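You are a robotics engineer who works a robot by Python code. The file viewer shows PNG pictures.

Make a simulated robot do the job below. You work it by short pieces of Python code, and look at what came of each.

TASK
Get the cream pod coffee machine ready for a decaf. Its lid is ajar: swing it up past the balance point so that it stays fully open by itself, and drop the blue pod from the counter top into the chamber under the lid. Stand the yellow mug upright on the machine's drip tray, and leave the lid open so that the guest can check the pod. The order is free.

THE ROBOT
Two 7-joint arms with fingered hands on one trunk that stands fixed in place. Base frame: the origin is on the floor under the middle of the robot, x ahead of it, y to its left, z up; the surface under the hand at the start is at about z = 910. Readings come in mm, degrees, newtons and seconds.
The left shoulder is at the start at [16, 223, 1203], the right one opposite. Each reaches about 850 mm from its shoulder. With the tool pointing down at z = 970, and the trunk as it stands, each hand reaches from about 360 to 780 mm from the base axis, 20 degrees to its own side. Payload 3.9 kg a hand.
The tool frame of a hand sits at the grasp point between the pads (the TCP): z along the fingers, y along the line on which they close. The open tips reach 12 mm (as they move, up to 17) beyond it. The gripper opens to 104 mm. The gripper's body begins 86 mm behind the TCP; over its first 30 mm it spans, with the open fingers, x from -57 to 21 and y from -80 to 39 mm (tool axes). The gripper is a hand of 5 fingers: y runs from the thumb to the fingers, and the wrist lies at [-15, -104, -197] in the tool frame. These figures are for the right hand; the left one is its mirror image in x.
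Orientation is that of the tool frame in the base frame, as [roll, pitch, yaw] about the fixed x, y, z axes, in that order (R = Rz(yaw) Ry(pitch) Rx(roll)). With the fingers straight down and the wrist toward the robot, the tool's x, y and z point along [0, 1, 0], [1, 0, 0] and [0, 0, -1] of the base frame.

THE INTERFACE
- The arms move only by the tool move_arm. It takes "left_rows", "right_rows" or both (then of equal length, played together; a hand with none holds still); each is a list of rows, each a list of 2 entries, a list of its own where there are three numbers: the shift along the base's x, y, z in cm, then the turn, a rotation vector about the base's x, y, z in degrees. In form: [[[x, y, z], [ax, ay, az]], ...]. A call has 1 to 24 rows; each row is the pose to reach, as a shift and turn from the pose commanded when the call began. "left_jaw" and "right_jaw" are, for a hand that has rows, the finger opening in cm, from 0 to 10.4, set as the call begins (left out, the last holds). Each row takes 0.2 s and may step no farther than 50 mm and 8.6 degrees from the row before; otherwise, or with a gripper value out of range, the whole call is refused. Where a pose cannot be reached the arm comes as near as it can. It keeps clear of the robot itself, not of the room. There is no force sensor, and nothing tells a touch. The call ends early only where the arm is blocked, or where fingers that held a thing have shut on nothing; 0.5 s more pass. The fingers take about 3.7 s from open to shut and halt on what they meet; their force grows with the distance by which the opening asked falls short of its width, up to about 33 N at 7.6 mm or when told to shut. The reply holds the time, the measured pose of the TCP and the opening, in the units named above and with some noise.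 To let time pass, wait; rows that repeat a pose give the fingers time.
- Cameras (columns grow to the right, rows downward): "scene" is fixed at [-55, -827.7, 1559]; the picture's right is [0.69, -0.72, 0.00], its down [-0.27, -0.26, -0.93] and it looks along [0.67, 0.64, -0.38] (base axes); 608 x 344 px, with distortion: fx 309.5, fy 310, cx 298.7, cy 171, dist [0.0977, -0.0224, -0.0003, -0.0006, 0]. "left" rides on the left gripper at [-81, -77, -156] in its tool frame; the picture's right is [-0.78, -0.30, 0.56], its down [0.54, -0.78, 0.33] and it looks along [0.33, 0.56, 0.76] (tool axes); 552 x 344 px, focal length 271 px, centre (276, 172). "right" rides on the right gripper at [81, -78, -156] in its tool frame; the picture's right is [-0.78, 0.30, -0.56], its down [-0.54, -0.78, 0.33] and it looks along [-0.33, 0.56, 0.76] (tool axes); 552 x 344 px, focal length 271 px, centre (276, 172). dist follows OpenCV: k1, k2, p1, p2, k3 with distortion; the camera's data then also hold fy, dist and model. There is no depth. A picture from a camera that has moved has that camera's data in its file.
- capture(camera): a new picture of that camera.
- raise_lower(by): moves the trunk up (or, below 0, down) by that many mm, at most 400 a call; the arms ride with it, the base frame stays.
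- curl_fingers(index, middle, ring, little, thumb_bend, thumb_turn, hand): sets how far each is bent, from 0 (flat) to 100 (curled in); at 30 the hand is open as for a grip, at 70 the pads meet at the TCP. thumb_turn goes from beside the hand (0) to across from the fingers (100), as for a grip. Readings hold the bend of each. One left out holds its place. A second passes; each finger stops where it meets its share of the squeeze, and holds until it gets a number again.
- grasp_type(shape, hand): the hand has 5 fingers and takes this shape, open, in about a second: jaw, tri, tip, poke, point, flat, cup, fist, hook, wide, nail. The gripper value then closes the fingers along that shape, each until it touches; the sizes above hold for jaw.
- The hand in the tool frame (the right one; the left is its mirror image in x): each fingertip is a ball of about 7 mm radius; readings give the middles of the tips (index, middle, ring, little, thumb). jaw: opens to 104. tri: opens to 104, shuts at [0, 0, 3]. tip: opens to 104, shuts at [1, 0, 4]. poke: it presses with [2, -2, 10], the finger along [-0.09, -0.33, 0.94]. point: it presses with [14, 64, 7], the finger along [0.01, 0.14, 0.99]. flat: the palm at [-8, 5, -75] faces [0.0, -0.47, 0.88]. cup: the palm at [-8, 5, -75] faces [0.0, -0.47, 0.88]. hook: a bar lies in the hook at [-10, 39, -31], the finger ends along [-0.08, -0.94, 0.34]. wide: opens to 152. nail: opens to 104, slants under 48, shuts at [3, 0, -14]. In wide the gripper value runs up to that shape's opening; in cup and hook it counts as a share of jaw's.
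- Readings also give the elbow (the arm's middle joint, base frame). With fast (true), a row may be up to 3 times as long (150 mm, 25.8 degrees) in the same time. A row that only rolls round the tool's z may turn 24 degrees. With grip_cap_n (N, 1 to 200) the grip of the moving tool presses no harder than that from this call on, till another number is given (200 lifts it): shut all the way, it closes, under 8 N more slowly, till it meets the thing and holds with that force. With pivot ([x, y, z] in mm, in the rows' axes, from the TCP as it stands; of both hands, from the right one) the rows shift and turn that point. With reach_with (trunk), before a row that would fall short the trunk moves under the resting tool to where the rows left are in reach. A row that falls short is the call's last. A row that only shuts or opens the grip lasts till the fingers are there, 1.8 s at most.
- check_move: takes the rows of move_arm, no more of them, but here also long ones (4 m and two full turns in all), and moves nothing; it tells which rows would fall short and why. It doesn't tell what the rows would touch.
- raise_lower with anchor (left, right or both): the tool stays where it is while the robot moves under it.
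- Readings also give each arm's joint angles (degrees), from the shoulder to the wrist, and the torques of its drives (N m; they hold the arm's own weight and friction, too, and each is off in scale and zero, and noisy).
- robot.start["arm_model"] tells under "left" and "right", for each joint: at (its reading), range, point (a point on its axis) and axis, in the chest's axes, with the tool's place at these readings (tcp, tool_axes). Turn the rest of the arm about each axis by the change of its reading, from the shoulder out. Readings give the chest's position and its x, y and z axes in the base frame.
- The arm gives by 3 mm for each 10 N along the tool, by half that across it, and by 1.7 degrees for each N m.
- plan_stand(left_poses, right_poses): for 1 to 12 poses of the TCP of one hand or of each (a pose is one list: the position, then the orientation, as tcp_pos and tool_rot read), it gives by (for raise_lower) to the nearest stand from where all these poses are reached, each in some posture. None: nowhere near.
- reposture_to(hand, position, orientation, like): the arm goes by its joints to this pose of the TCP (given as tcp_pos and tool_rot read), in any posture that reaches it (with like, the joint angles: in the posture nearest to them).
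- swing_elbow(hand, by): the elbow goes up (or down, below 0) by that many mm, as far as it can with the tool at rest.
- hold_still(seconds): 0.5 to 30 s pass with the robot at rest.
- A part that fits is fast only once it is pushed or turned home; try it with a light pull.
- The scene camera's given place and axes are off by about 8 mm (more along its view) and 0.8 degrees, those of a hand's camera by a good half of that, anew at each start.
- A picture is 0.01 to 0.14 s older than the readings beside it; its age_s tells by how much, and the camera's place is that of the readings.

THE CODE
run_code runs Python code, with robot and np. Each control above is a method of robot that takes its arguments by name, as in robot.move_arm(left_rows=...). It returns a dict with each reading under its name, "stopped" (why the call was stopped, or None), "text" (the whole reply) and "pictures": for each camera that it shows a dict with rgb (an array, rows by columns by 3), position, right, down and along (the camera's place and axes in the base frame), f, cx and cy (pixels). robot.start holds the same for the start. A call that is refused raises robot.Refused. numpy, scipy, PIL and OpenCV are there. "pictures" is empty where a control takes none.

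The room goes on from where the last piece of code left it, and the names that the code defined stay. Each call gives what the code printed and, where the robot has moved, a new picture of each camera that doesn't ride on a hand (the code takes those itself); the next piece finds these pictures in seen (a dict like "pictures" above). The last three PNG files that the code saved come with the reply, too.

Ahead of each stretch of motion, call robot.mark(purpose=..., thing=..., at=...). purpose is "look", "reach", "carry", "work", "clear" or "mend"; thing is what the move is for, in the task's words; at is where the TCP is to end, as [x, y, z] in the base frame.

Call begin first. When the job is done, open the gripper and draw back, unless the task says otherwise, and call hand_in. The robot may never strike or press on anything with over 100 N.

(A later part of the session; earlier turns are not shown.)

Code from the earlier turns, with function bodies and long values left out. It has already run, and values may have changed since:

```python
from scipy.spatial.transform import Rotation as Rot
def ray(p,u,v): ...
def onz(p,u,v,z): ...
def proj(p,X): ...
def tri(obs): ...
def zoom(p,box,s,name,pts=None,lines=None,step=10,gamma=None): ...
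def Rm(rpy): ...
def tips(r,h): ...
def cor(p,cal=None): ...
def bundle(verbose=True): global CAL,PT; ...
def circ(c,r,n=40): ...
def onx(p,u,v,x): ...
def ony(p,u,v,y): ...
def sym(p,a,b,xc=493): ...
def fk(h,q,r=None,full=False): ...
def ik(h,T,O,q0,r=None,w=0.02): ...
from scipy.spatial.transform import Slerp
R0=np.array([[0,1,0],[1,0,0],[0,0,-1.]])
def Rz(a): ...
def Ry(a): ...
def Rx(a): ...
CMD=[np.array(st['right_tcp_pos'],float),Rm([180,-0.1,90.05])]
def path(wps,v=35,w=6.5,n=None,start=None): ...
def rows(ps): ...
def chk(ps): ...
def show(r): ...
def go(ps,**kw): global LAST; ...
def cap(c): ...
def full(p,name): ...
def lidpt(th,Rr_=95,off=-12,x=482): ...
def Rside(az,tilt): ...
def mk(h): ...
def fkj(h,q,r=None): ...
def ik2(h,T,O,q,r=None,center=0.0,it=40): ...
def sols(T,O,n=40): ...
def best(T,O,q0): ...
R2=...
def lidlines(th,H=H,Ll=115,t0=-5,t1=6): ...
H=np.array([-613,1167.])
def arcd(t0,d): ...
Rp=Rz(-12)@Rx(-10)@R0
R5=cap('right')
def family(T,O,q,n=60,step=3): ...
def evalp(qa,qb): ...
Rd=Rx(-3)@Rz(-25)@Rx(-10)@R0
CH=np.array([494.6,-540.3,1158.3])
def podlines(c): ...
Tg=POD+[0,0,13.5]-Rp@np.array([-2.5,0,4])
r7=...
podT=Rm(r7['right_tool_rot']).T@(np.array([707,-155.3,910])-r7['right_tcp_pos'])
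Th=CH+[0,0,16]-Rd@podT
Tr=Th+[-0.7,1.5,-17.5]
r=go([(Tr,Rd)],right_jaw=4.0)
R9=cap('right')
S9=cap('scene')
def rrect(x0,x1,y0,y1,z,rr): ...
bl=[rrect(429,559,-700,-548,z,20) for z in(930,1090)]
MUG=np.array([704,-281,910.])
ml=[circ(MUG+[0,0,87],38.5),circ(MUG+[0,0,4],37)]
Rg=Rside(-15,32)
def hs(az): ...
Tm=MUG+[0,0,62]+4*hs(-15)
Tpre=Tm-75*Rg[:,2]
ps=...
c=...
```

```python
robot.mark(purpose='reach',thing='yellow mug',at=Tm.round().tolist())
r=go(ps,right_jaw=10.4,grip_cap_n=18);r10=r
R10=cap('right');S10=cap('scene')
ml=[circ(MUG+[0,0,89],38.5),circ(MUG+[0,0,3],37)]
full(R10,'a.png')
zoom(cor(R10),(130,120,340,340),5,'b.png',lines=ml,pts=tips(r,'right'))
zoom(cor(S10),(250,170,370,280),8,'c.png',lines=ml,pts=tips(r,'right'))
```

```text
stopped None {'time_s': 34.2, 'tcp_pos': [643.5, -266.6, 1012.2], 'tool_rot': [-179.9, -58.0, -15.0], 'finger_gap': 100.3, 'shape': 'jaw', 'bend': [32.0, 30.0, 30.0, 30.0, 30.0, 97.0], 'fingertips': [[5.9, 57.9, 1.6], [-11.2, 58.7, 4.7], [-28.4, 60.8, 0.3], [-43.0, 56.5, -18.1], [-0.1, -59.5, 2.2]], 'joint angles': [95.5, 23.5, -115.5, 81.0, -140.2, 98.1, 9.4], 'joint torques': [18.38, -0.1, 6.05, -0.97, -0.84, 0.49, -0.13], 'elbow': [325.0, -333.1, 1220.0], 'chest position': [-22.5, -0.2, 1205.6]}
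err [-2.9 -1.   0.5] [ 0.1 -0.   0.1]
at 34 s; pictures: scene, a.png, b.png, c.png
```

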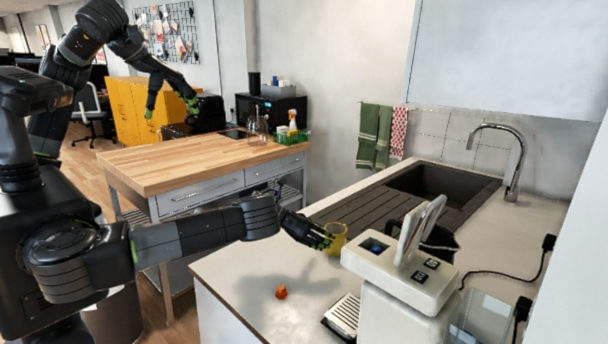

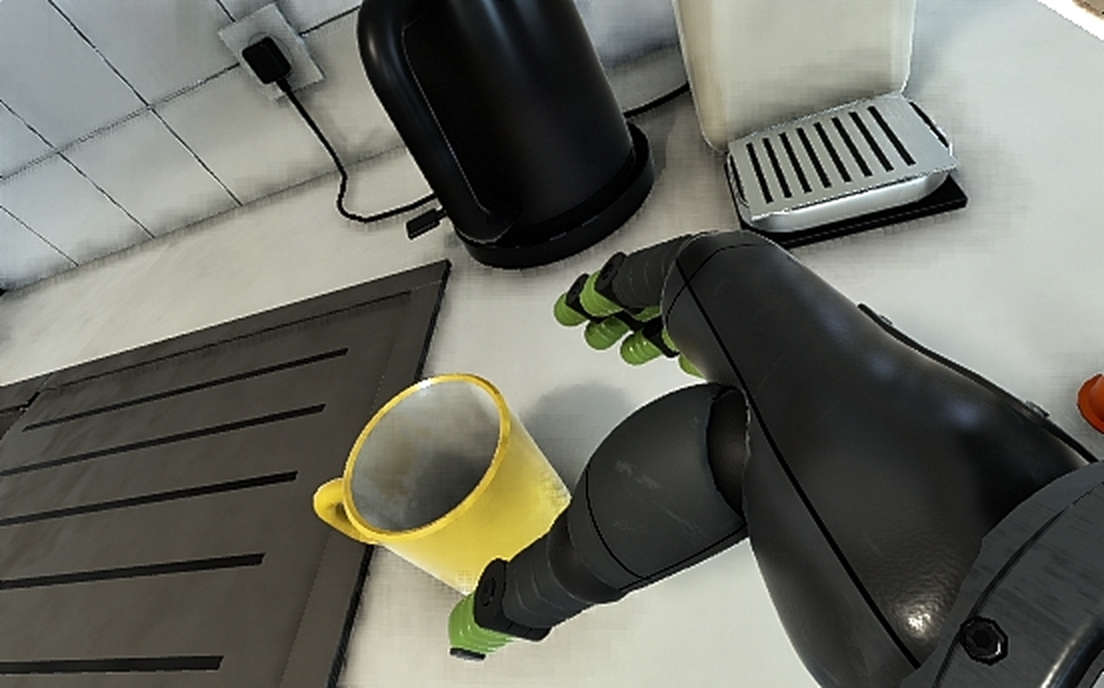

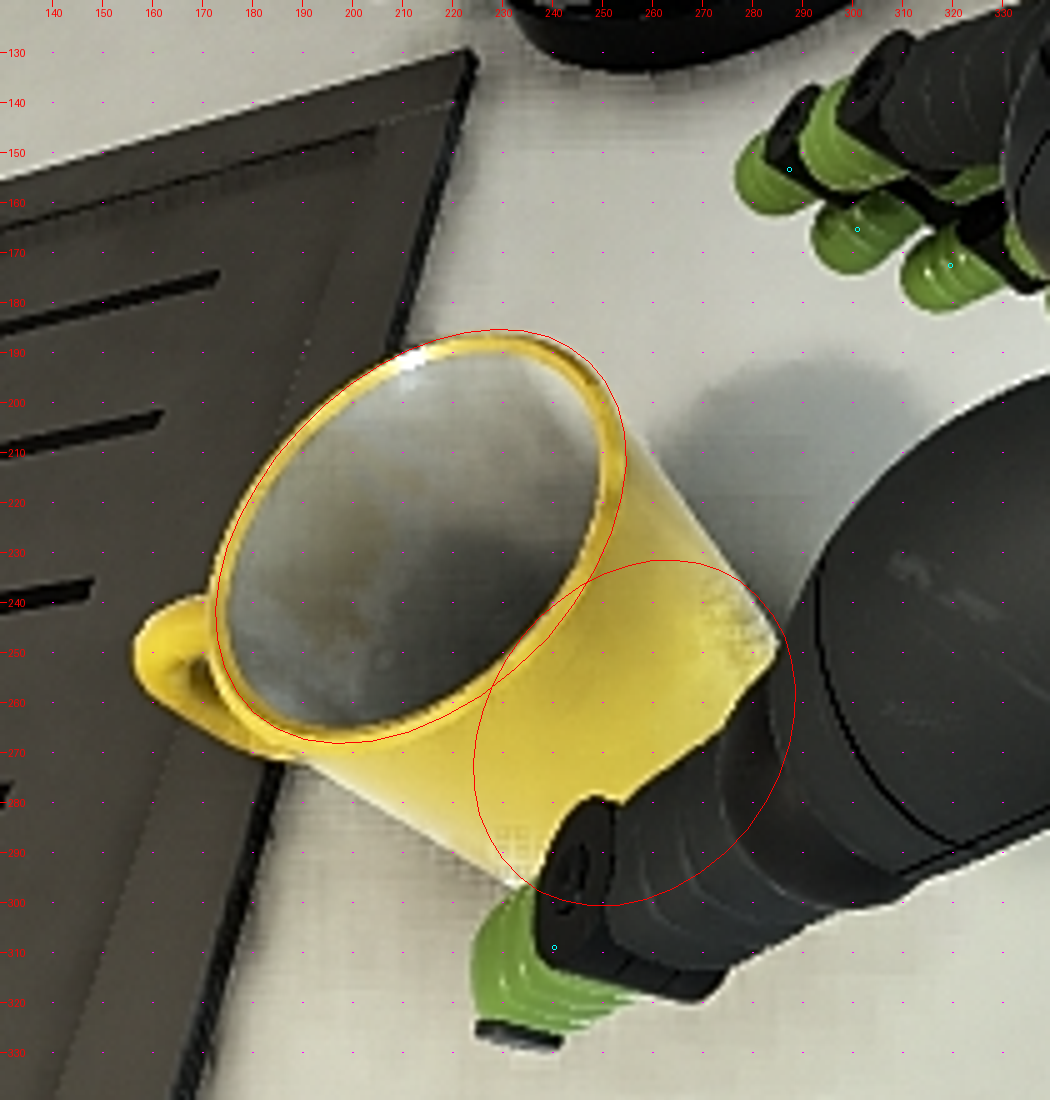

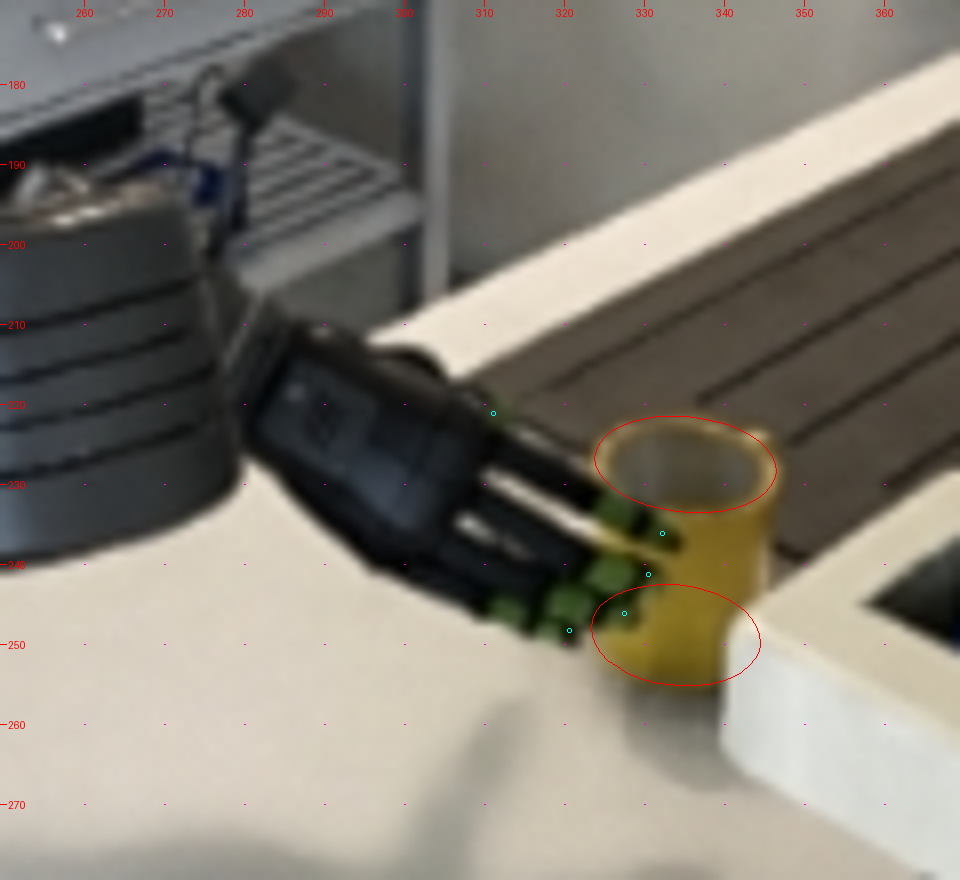

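```python
MUG=np.array([704.3,-280.3,910.]);Tm=MUG+[0,0,62]+5*hs(-15)
r=go(path([(Tm,Rg)],v=22))
if not r['stopped']:
    r=go([(Tm,Rg)],right_jaw=0.0,grip_cap_n=18);r11=r
R11=cap('right');S11=cap('scene')
ml=[circ(MUG+[0,0,89],38),circ(MUG+[0,0,3],37)]
zoom(cor(R11),(170,110,380,340),5,'a.png',lines=ml,pts=tips(r,'right'))
zoom(cor(S11),(270,190,370,280),10,'b.png',lines=ml,pts=tips(r,'right'))
t=tips(r,'right');print(t.round(1),np.linalg.norm(t[:,:2]-MUG[:2],axis=1).round(1))
```

```text
stopped None {'time_s': 35.7, 'tcp_pos': [708.4, -282.4, 973.7], 'tool_rot': [-179.9, -57.8, -15.0], 'finger_gap': 100.3, 'shape': 'jaw', 'bend': [32.0, 30.0, 30.0, 30.0, 30.0, 97.0], 'fingertips': [[5.9, 57.9, 1.6], [-11.2, 58.7, 4.7], [-28.4, 60.8, 0.3], [-43.0, 56.5, -18.1], [-0.1, -59.5, 2.2]], 'joint angles': [89.0, 16.1, -116.0, 57.4, -141.6, 85.0, 2.8], 'joint torques': [19.87, 0.44, 4.09, -1.66, -1.11, 0.45, -0.02], 'elbow': [332.4, -291.5, 1182.6], 'chest position': [-22.2, -0.2, 1205.6]}
err [-0.7 -0.8  1.7] [0.1 0.2 0.1]
stopped None {'time_s': 37.9, 'tcp_pos': [708.6, -282.3, 973.9], 'tool_rot': [-179.9, -57.8, -15.0], 'finger_gap': 66.6, 'shape': 'jaw', 'bend': [45.0, 44.0, 45.0, 49.0, 44.0, 99.0], 'fingertips': [[6.4, 39.2, 4.4], [-11.3, 41.3, 4.8], [-28.0, 40.4, -0.2], [-42.3, 36.7, -11.5], [0.1, -43.1, 2.4]], 'joint angles': [89.0, 16.1, -116.0, 57.4, -141.6, 85.0, 2.8], 'joint torques': [19.14, 0.21, 4.17, -1.5, -0.89, 0.35, 0.01], 'elbow': [335.7, -294.9, 1182.0], 'chest position': [-22.1, -0.1, 1205.6]}
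err [-0.5 -0.7  1.9] [0.1 0.2 0.1]
[[ 705.4 -322.   976.9]
 [ 696.1 -321.7  961.7]
 [ 683.6 -317.4  950.3]
 [ 668.  -309.4  944.2]
 [ 721.7 -241.2  972.7]] [41.7 42.2 42.5 46.6 42.8]
at 38 s; pictures: scene, a.png, b.png
```

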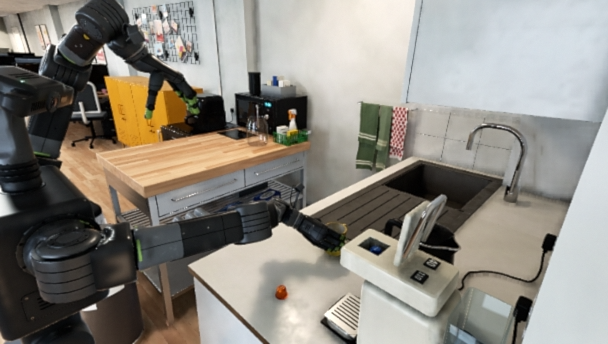

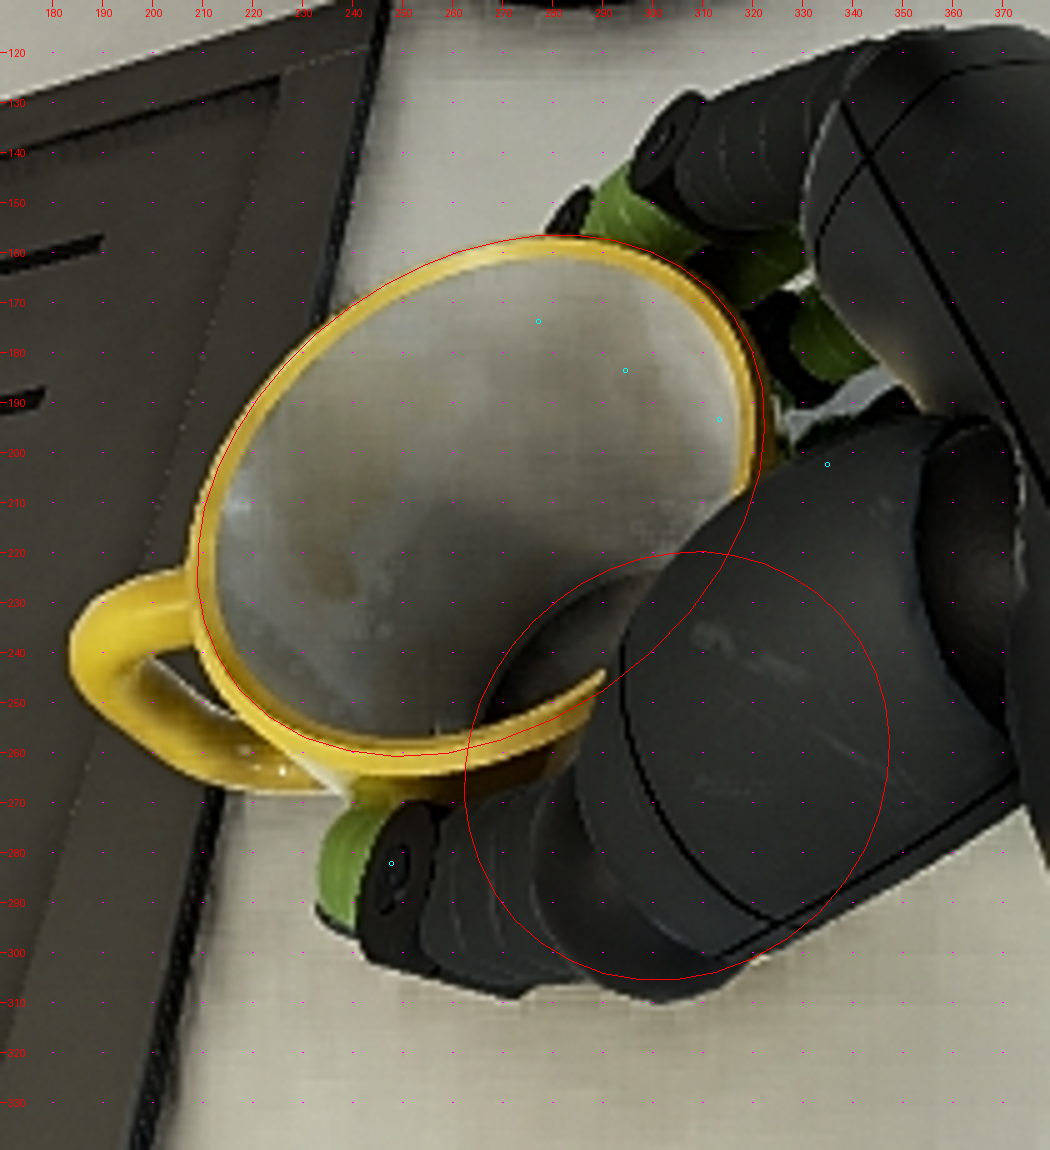

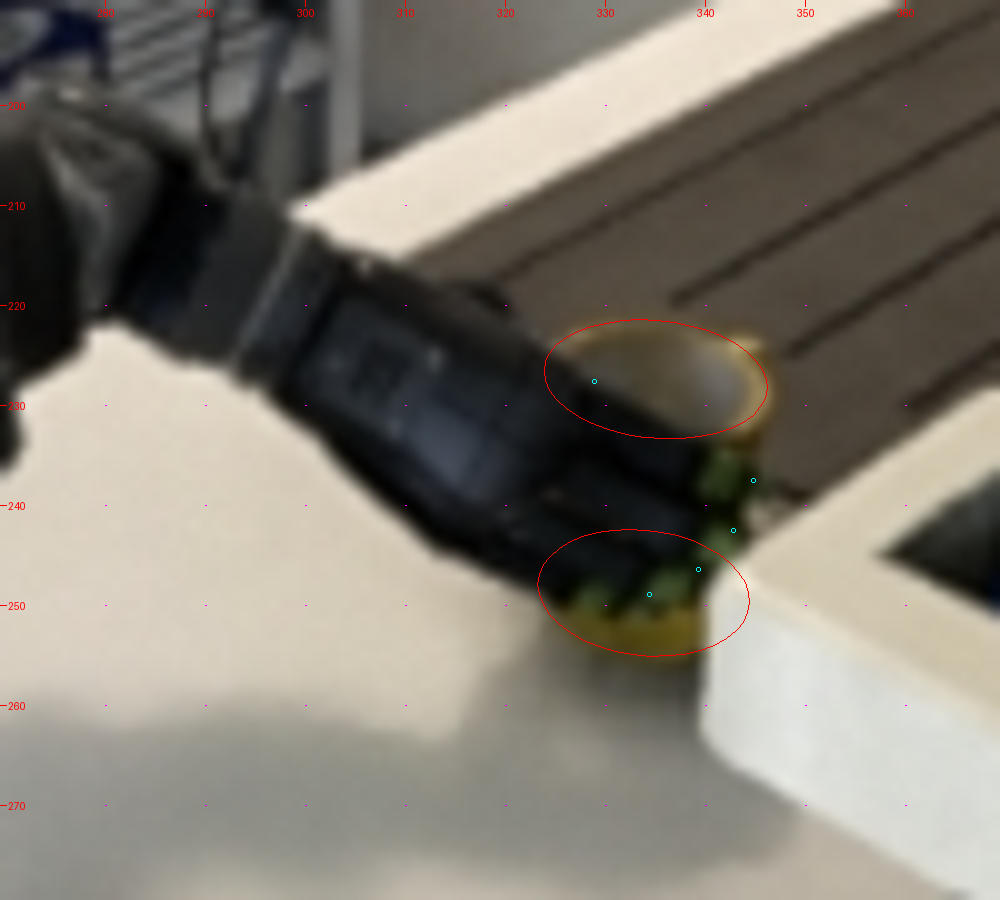

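```python
MUG=np.array([704.6,-279.3,910.])
mugT=Rm(r11['right_tool_rot']).T@(MUG-r11['right_tcp_pos']);upT=Rm(r11['right_tool_rot']).T@[0,0,1.]
Rt=Rside(-50,32)
TR=np.array([493.7,-494,936.3])
Tt=TR-Rt@mugT
ps=path([(Tm+[-3,0,25],Rg),([660,-298,1020],Rside(-21,32)),([550,-365,1022],Rside(-38,32)),([503,-440,1019],Rside(-48,32)),(Tt+[0,2,11],Rt)],v=26)
print(np.array([p for p,_ in ps]).round().tolist());c=chk(ps+[(Tt,Rt)])
if 'every row' in c['text']:
    robot.mark(purpose='carry',thing='yellow mug',at=Tt.round().tolist())
    r=go(ps);r12=r
    R12=cap('right');S12=cap('scene')
    mc=np.array(r['right_tcp_pos'])+Rm(r['right_tool_rot'])@mugT;print(mc,tips(r,'right').round())
    tl=[[[549,-451,936.3],[438.3,-450,936.3],[438.4,-542,936.3],[549,-543,936.3],[549,-451,936.3]]]
    ml=[circ(mc+[0,0,89],38),circ(mc+[0,0,3],37)]+tl
    zoom(cor(R12),(170,110,380,340),5,'a.png',lines=ml,pts=tips(r,'right'))
    zoom(cor(S12),(270,230,390,344),9,'b.png',lines=ml,pts=tips(r,'right'))
    full(R12,'c.png')
```

```text
[[708.0, -282.0, 984.0], [704.0, -282.0, 1001.0], [684.0, -289.0, 1014.0], [659.0, -298.0, 1020.0], [638.0, -308.0, 1021.0], [615.0, -319.0, 1021.0], [593.0, -332.0, 1022.0], [573.0, -346.0, 1022.0], [554.0, -361.0, 1022.0], [538.0, -378.0, 1022.0], [523.0, -397.0, 1021.0], [510.0, -419.0, 1020.0], [503.0, -442.0, 1019.0], [498.0, -465.0, 1016.0], [496.0, -485.0, 1013.0], [495.0, -497.0, 1011.0]]
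17 every row is in reach
right fingertips at the last pose, as now bent (base frame): [[469.0, -529.0, 1003.0], [461.0, -523.0, 989.0], [454.0, -513.0, 977.0], [445.0, -498.0, 971.0], [529.0, -473.0, 999.0]]
stopped None {'time_s': 41.8, 'tcp_pos': [494.5, -497.1, 1011.1], 'tool_rot': [-179.8, -57.9, -50.4], 'finger_gap': 66.6, 'shape': 'jaw', 'bend': [45.0, 44.0, 45.0, 49.0, 45.0, 100.0], 'fingertips': [[6.4, 39.2, 4.4], [-12.4, 41.5, 4.4], [-28.0, 40.4, -0.2], [-42.3, 36.7, -11.5], [-1.6, -43.1, 2.7]], 'joint angles': [102.6, 48.4, -125.1, 93.6, -128.7, 111.2, 25.1], 'joint torques': [15.33, -2.47, 5.98, -1.38, -1.15, 1.04, 0.01], 'elbow': [244.4, -458.7, 1238.4], 'chest position': [-22.7, -1.2, 1205.3]}
err [-0.7 -0.6 -0.1] [ 0.1 -0.  -0.2]
[ 493.08715539 -492.38776635  947.19375051] [[ 469. -528. 1014.]
 [ 461. -521.  998.]
 [ 454. -511.  987.]
 [ 446. -496.  981.]
 [ 529. -471. 1008.]]
at 42 s; pictures: scene, a.png, b.png, c.png
```

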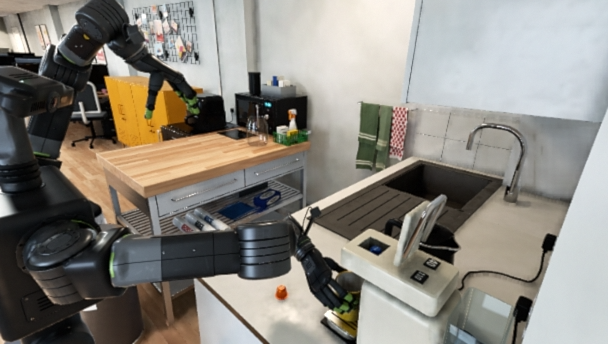

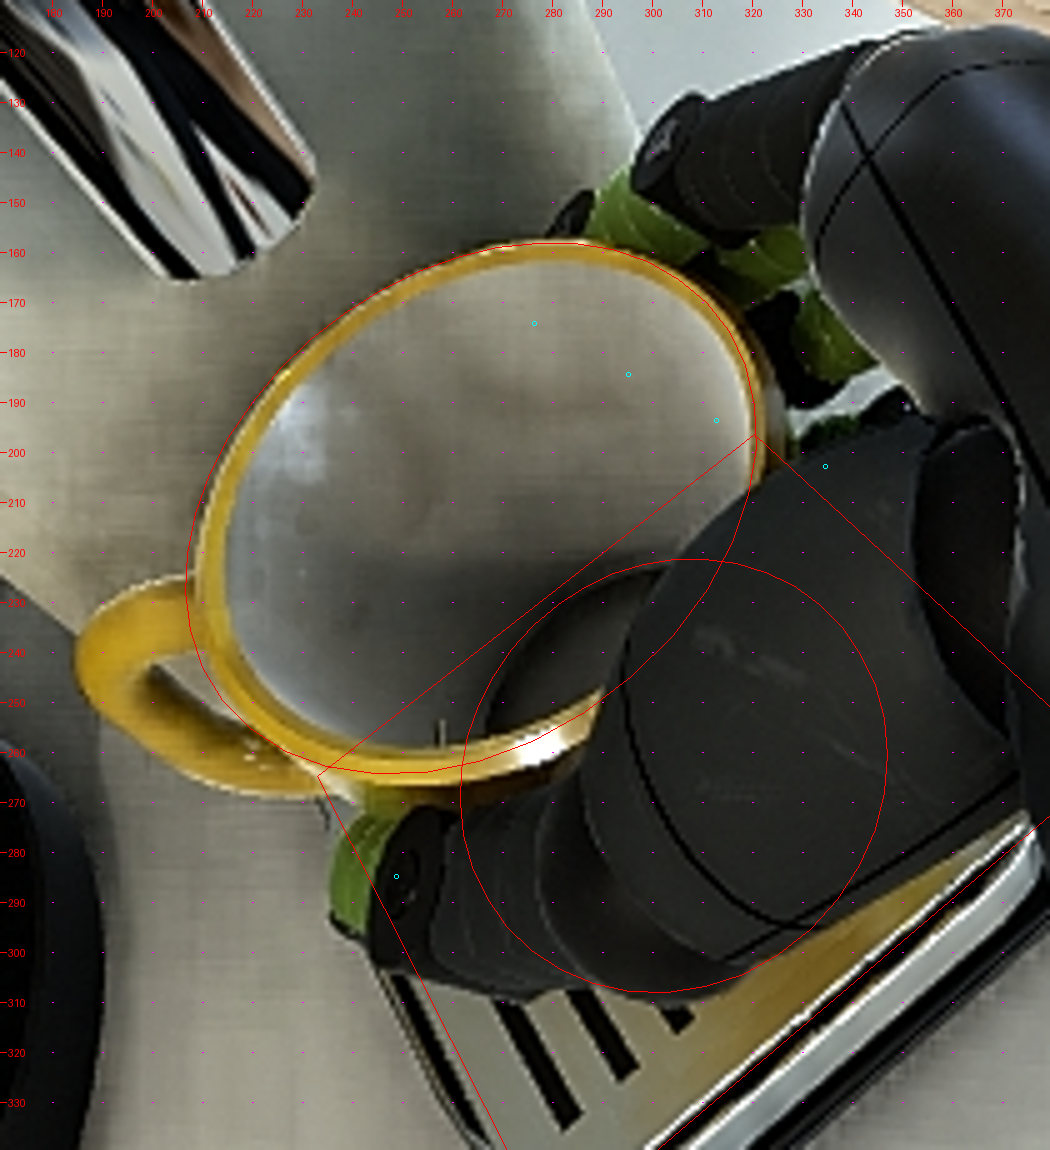

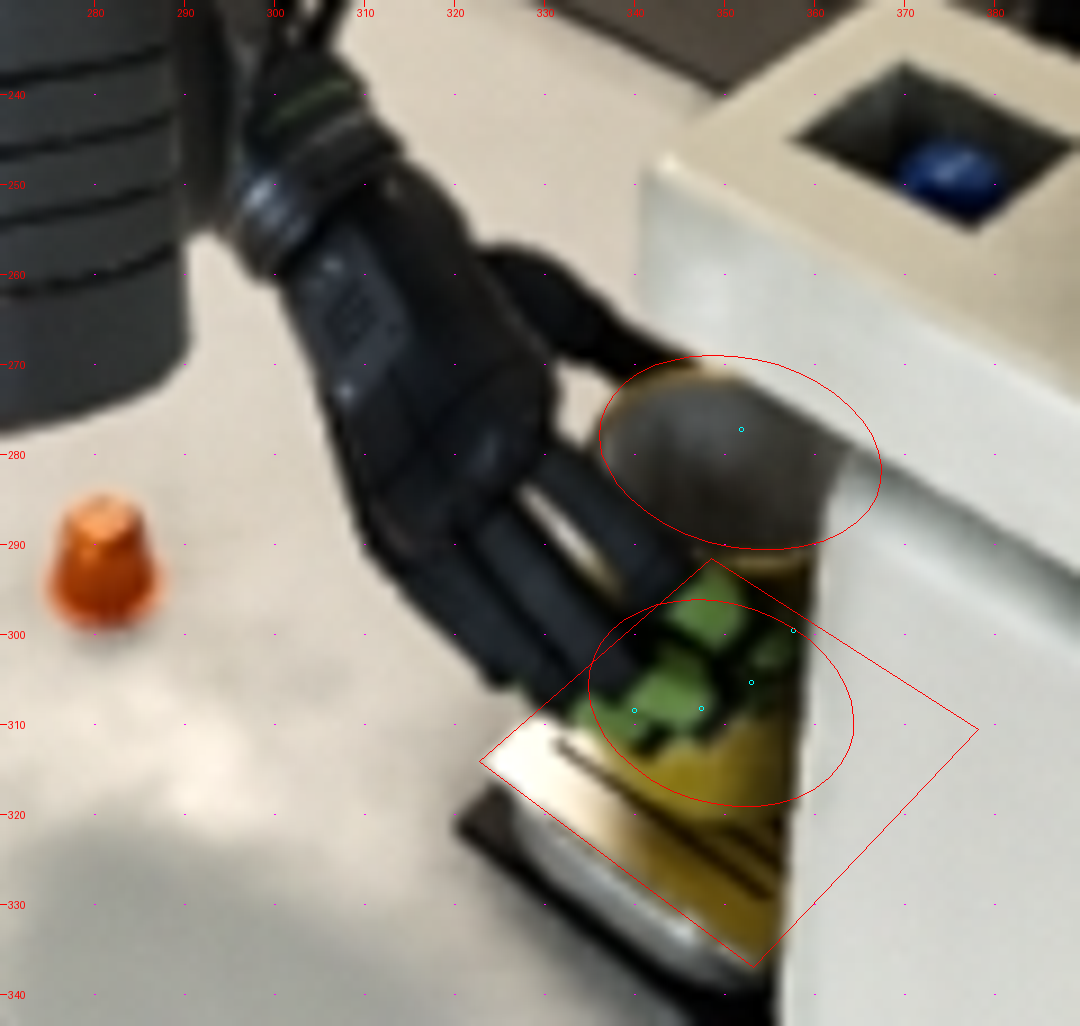

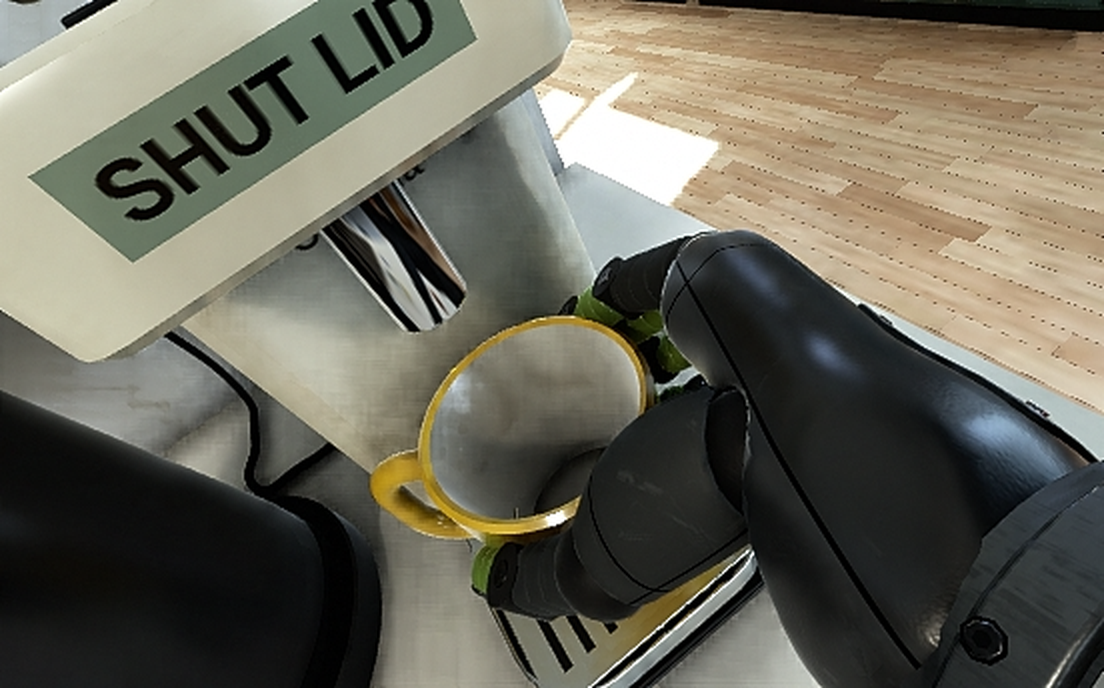

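```python
T0=CMD[0].copy();T1=Tt+[0.5,-0.5,0.5]
r=go([(T0+(T1-T0)*s,Rt) for s in(.35,.7,.9,1)])
Tend=np.array([440,-350,1085.])
if not r['stopped']:
    robot.mark(purpose='clear',thing='yellow mug',at=Tend.tolist())
    r=go([(T1,Rt)],right_jaw=8.6);r13=r
R13=cap('right');S13=cap('scene')
ml=[circ(TR+[0,0,89],38),circ(TR+[0,0,3],37)]+tl
zoom(cor(R13),(170,110,380,340),5,'a.png',lines=ml,pts=tips(r,'right'))
zoom(cor(S13),(270,230,390,344),9,'b.png',lines=ml,pts=tips(r,'right'))
t=tips(r,'right');print(t.round(1),np.linalg.norm(t[:,:2]-TR[:2],axis=1).round(1))
```

```text
stopped None {'time_s': 42.9, 'tcp_pos': [496.2, -500.5, 1002.8], 'tool_rot': [-179.8, -58.1, -50.4], 'finger_gap': 65.8, 'shape': 'jaw', 'bend': [45.0, 44.0, 45.0, 49.0, 45.0, 100.0], 'fingertips': [[6.4, 39.2, 4.4], [-10.8, 40.6, 3.7], [-28.0, 40.4, -0.2], [-42.3, 36.7, -11.5], [-1.6, -43.1, 2.7]], 'joint angles': [101.5, 48.3, -125.2, 92.6, -129.2, 110.2, 25.4], 'joint torques': [13.76, -1.82, 5.24, -0.64, -0.64, 0.72, 0.03], 'elbow': [245.4, -456.3, 1231.8], 'chest position': [-22.9, -1.2, 1205.3]}
err [ 0.5 -1.5  2.1] [-0.  -0.1 -0.2]
stopped None {'time_s': 44.2, 'tcp_pos': [494.1, -499.2, 1001.8], 'tool_rot': [-179.6, -58.1, -50.5], 'finger_gap': 84.2, 'shape': 'jaw', 'bend': [37.0, 37.0, 37.0, 38.0, 38.0, 98.0], 'fingertips': [[7.0, 50.3, 3.6], [-11.9, 49.9, 4.0], [-27.5, 49.6, -0.2], [-42.7, 49.9, -17.3], [-0.3, -52.4, 2.9]], 'joint angles': [101.3, 48.3, -125.3, 92.8, -129.2, 110.2, 25.6], 'joint torques': [14.59, -1.65, 5.38, -1.38, -0.73, 0.59, -0.06], 'elbow': [246.1, -457.4, 1233.6], 'chest position': [-23.1, -1.0, 1205.3]}
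err [-1.6 -0.2  1.1] [ 0.1 -0.2 -0.2]
[[ 459.8 -536.6 1005.7]
 [ 454.  -528.9  989.4]
 [ 446.7 -519.6  978.4]
 [ 432.  -502.5  974.5]
 [ 535.8 -467.4 1000.2]] [54.5 52.9 53.6 62.3 49.8]
at 44 s; pictures: scene, a.png, b.png
```

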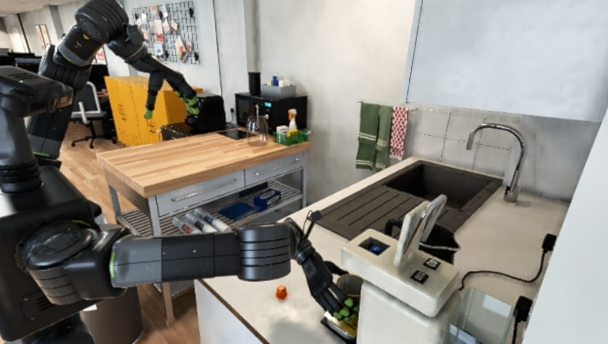

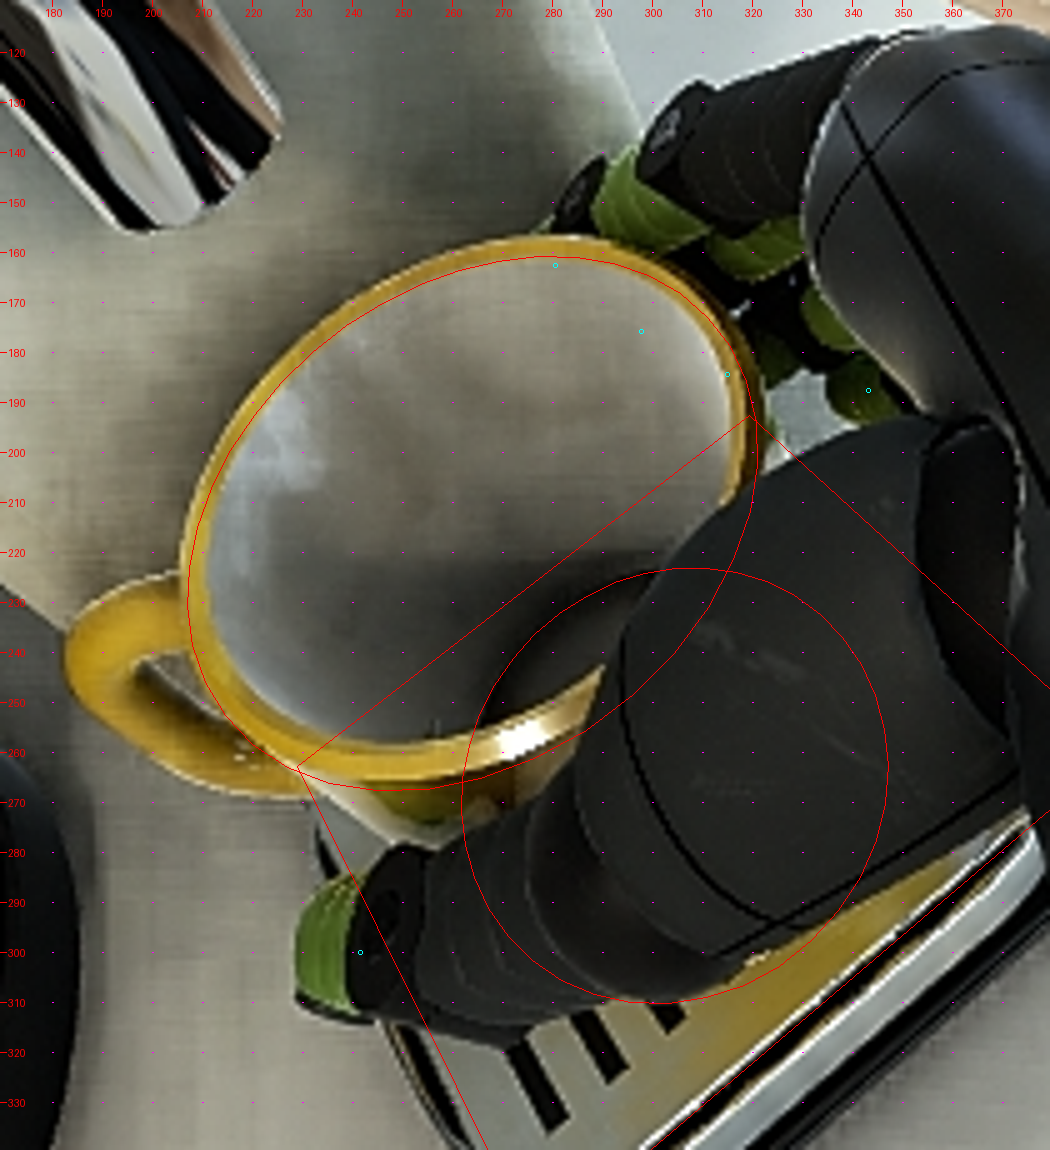

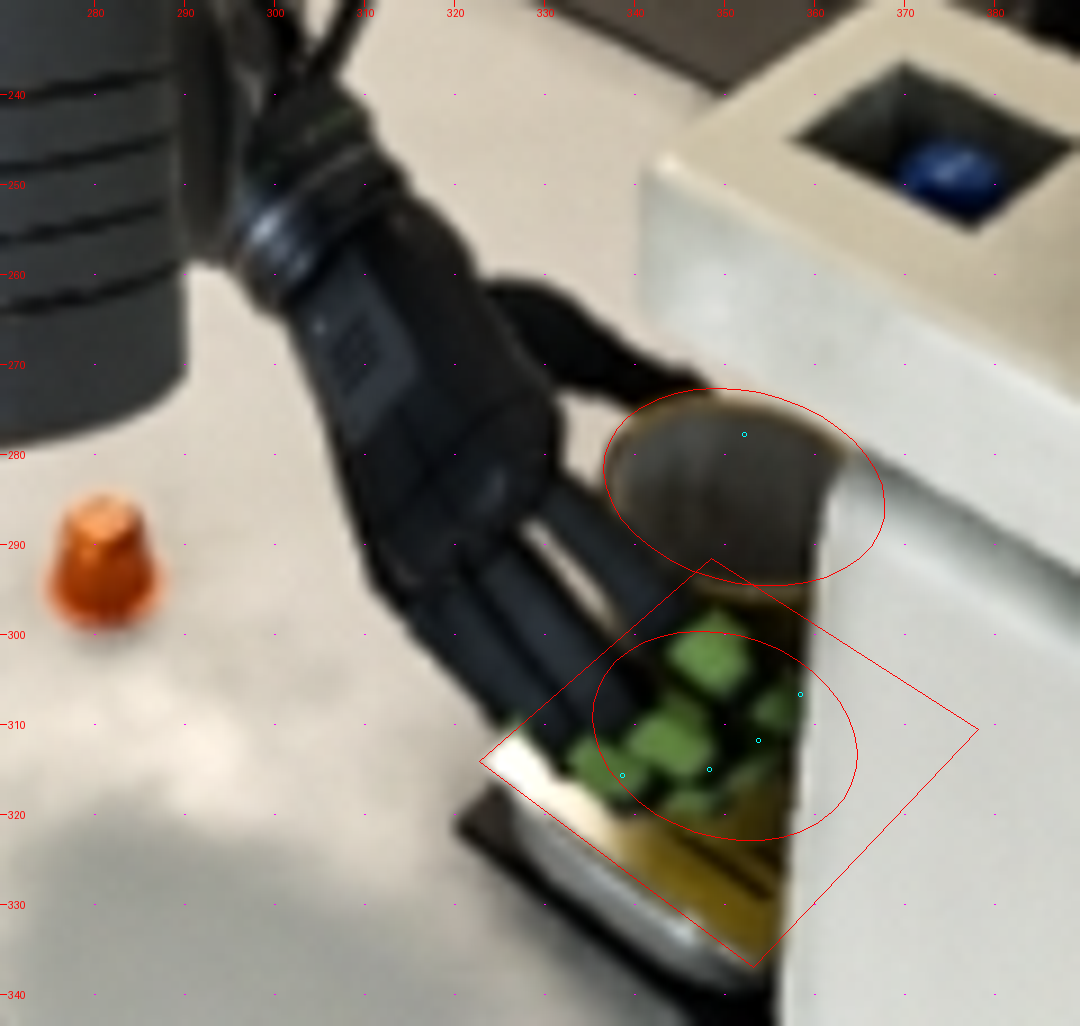

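```python
zt_=Rt[:,2]
ps=path([(T1-35*zt_,Rt),(T1-75*zt_,Rside(-47,32)),(Tend,Rside(-33,36))],v=26)
print(np.array([p for p,_ in ps]).round().tolist());c=chk(ps)
if 'every row' in c['text']:
    r=go(ps,right_jaw=10.4);r14=r
    R14=cap('right');S14=cap('scene');L14=cap('left')
    M2=np.array([493,-496,936.3]);ml=[circ(M2+[0,0,89],38),circ(M2+[0,0,3],37)]+tl
    zoom(cor(R14),(0,0,552,344),2,'a.png',lines=ml,step=50)
    zoom(cor(S14),(260,170,480,344),5,'b.png',lines=ml+lidlines(95,H,118))
    full(L14,'c.png')
```

```text
[[490.0, -492.0, 1007.0], [478.0, -478.0, 1018.0], [463.0, -463.0, 1031.0], [453.0, -446.0, 1043.0], [448.0, -427.0, 1054.0], [444.0, -406.0, 1065.0], [441.0, -383.0, 1074.0], [440.0, -362.0, 1081.0], [440.0, -350.0, 1085.0]]
9 every row is in reach
right fingertips at the last pose, as now bent (base frame): [[418.0, -396.0, 1088.0], [409.0, -390.0, 1073.0], [398.0, -383.0, 1063.0], [380.0, -371.0, 1060.0], [469.0, -308.0, 1084.0]]
stopped None {'time_s': 47.2, 'tcp_pos': [438.5, -351.7, 1085.0], 'tool_rot': [-179.8, -54.1, -33.0], 'finger_gap': 103.9, 'shape': 'jaw', 'bend': [30.0, 30.0, 30.0, 30.0, 30.0, 97.0], 'fingertips': [[6.0, 59.0, 3.5], [-10.4, 58.9, 3.8], [-27.1, 58.9, -0.5], [-42.6, 56.7, -18.6], [0.2, -60.0, 2.0]], 'joint angles': [122.8, 38.7, -130.7, 121.8, -110.1, 115.3, 34.5], 'joint torques': [12.59, -3.15, 4.64, -1.52, -0.47, 0.78, -0.05], 'elbow': [246.4, -415.6, 1331.9], 'chest position': [-22.8, -1.7, 1203.9]}
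err [-1.5 -1.7  0. ] [ 0.  -0.1  0.2]
at 47 s; pictures: scene, a.png, b.png, c.png
```

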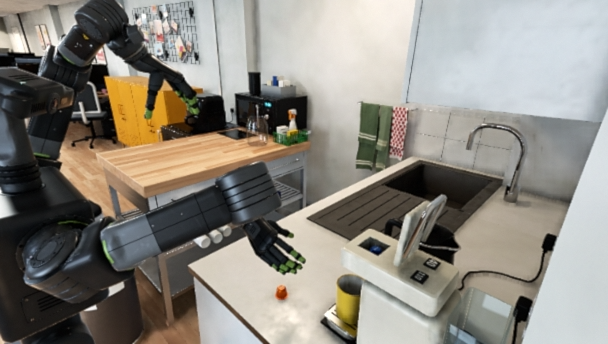

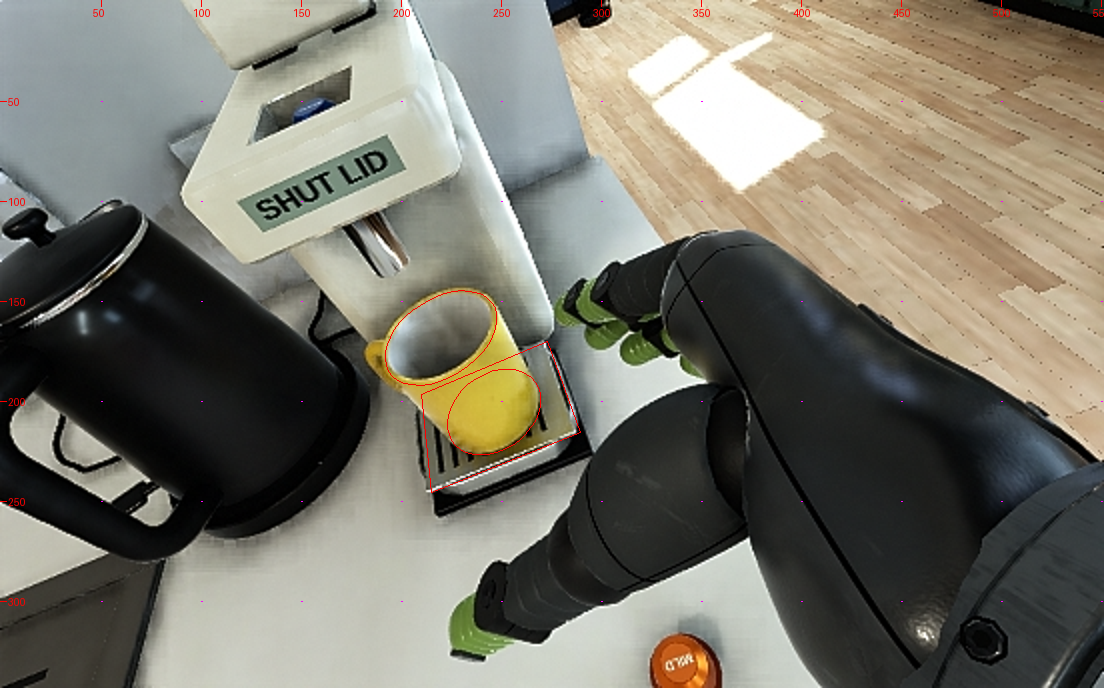

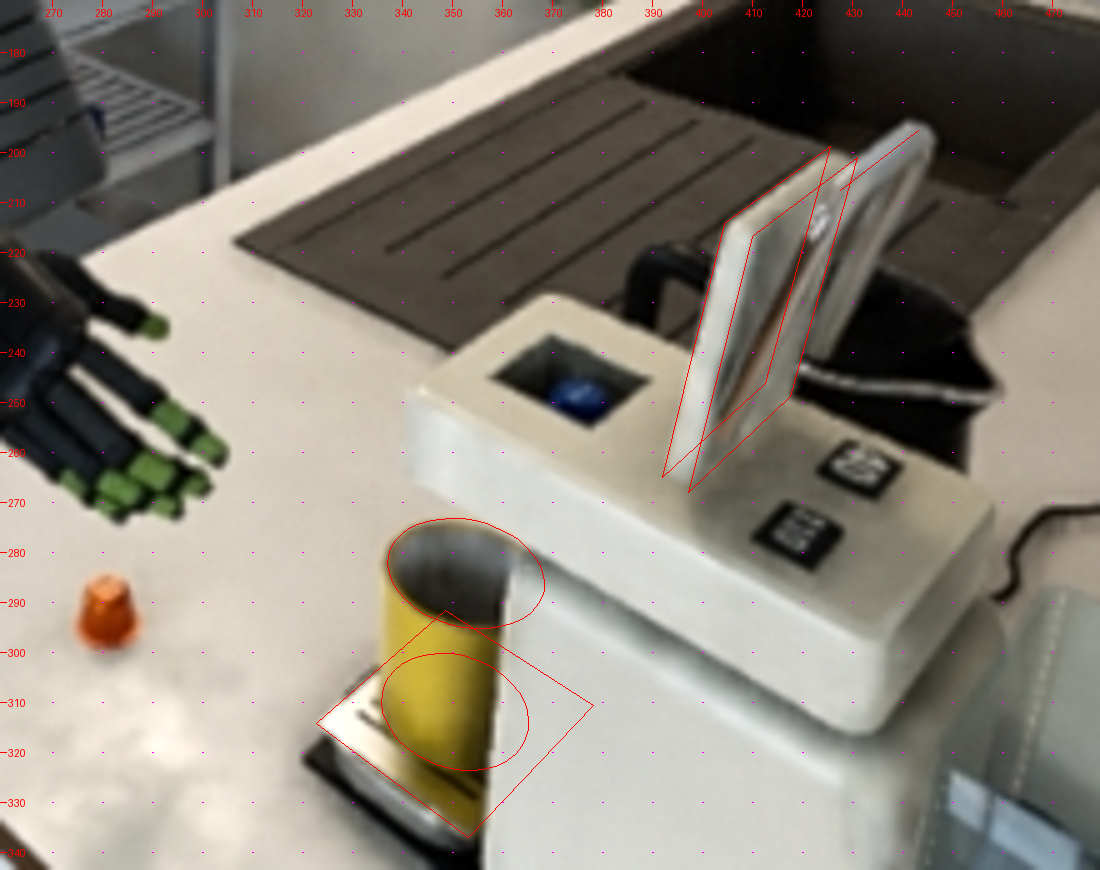

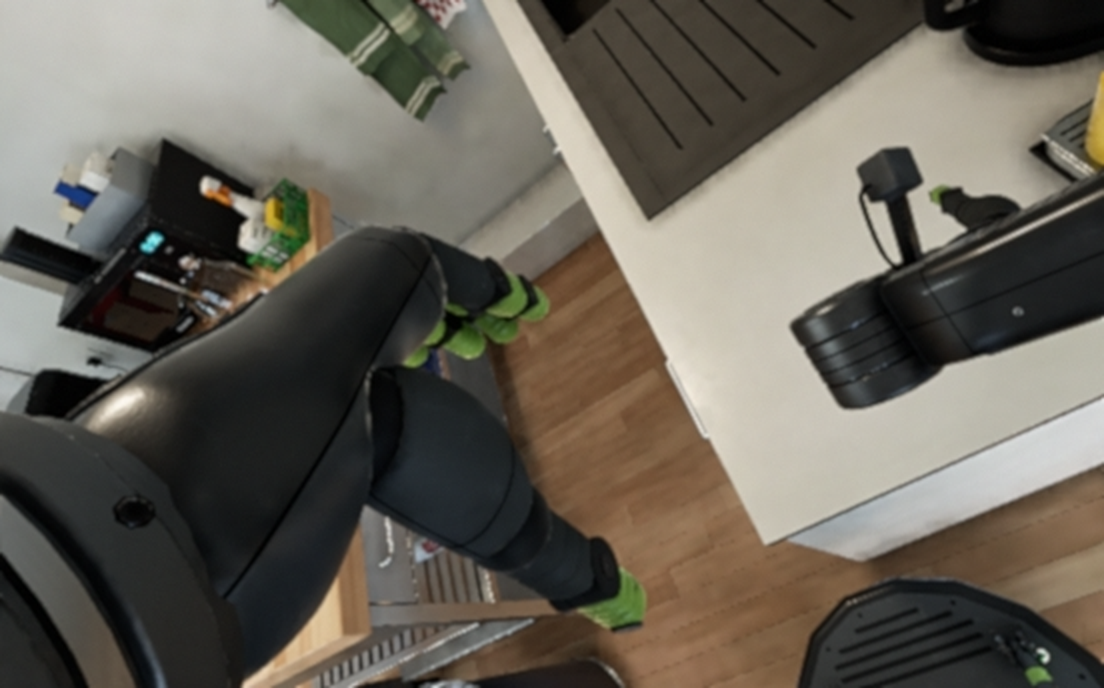

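Request:
hand_in()

```text
Handed in.
```

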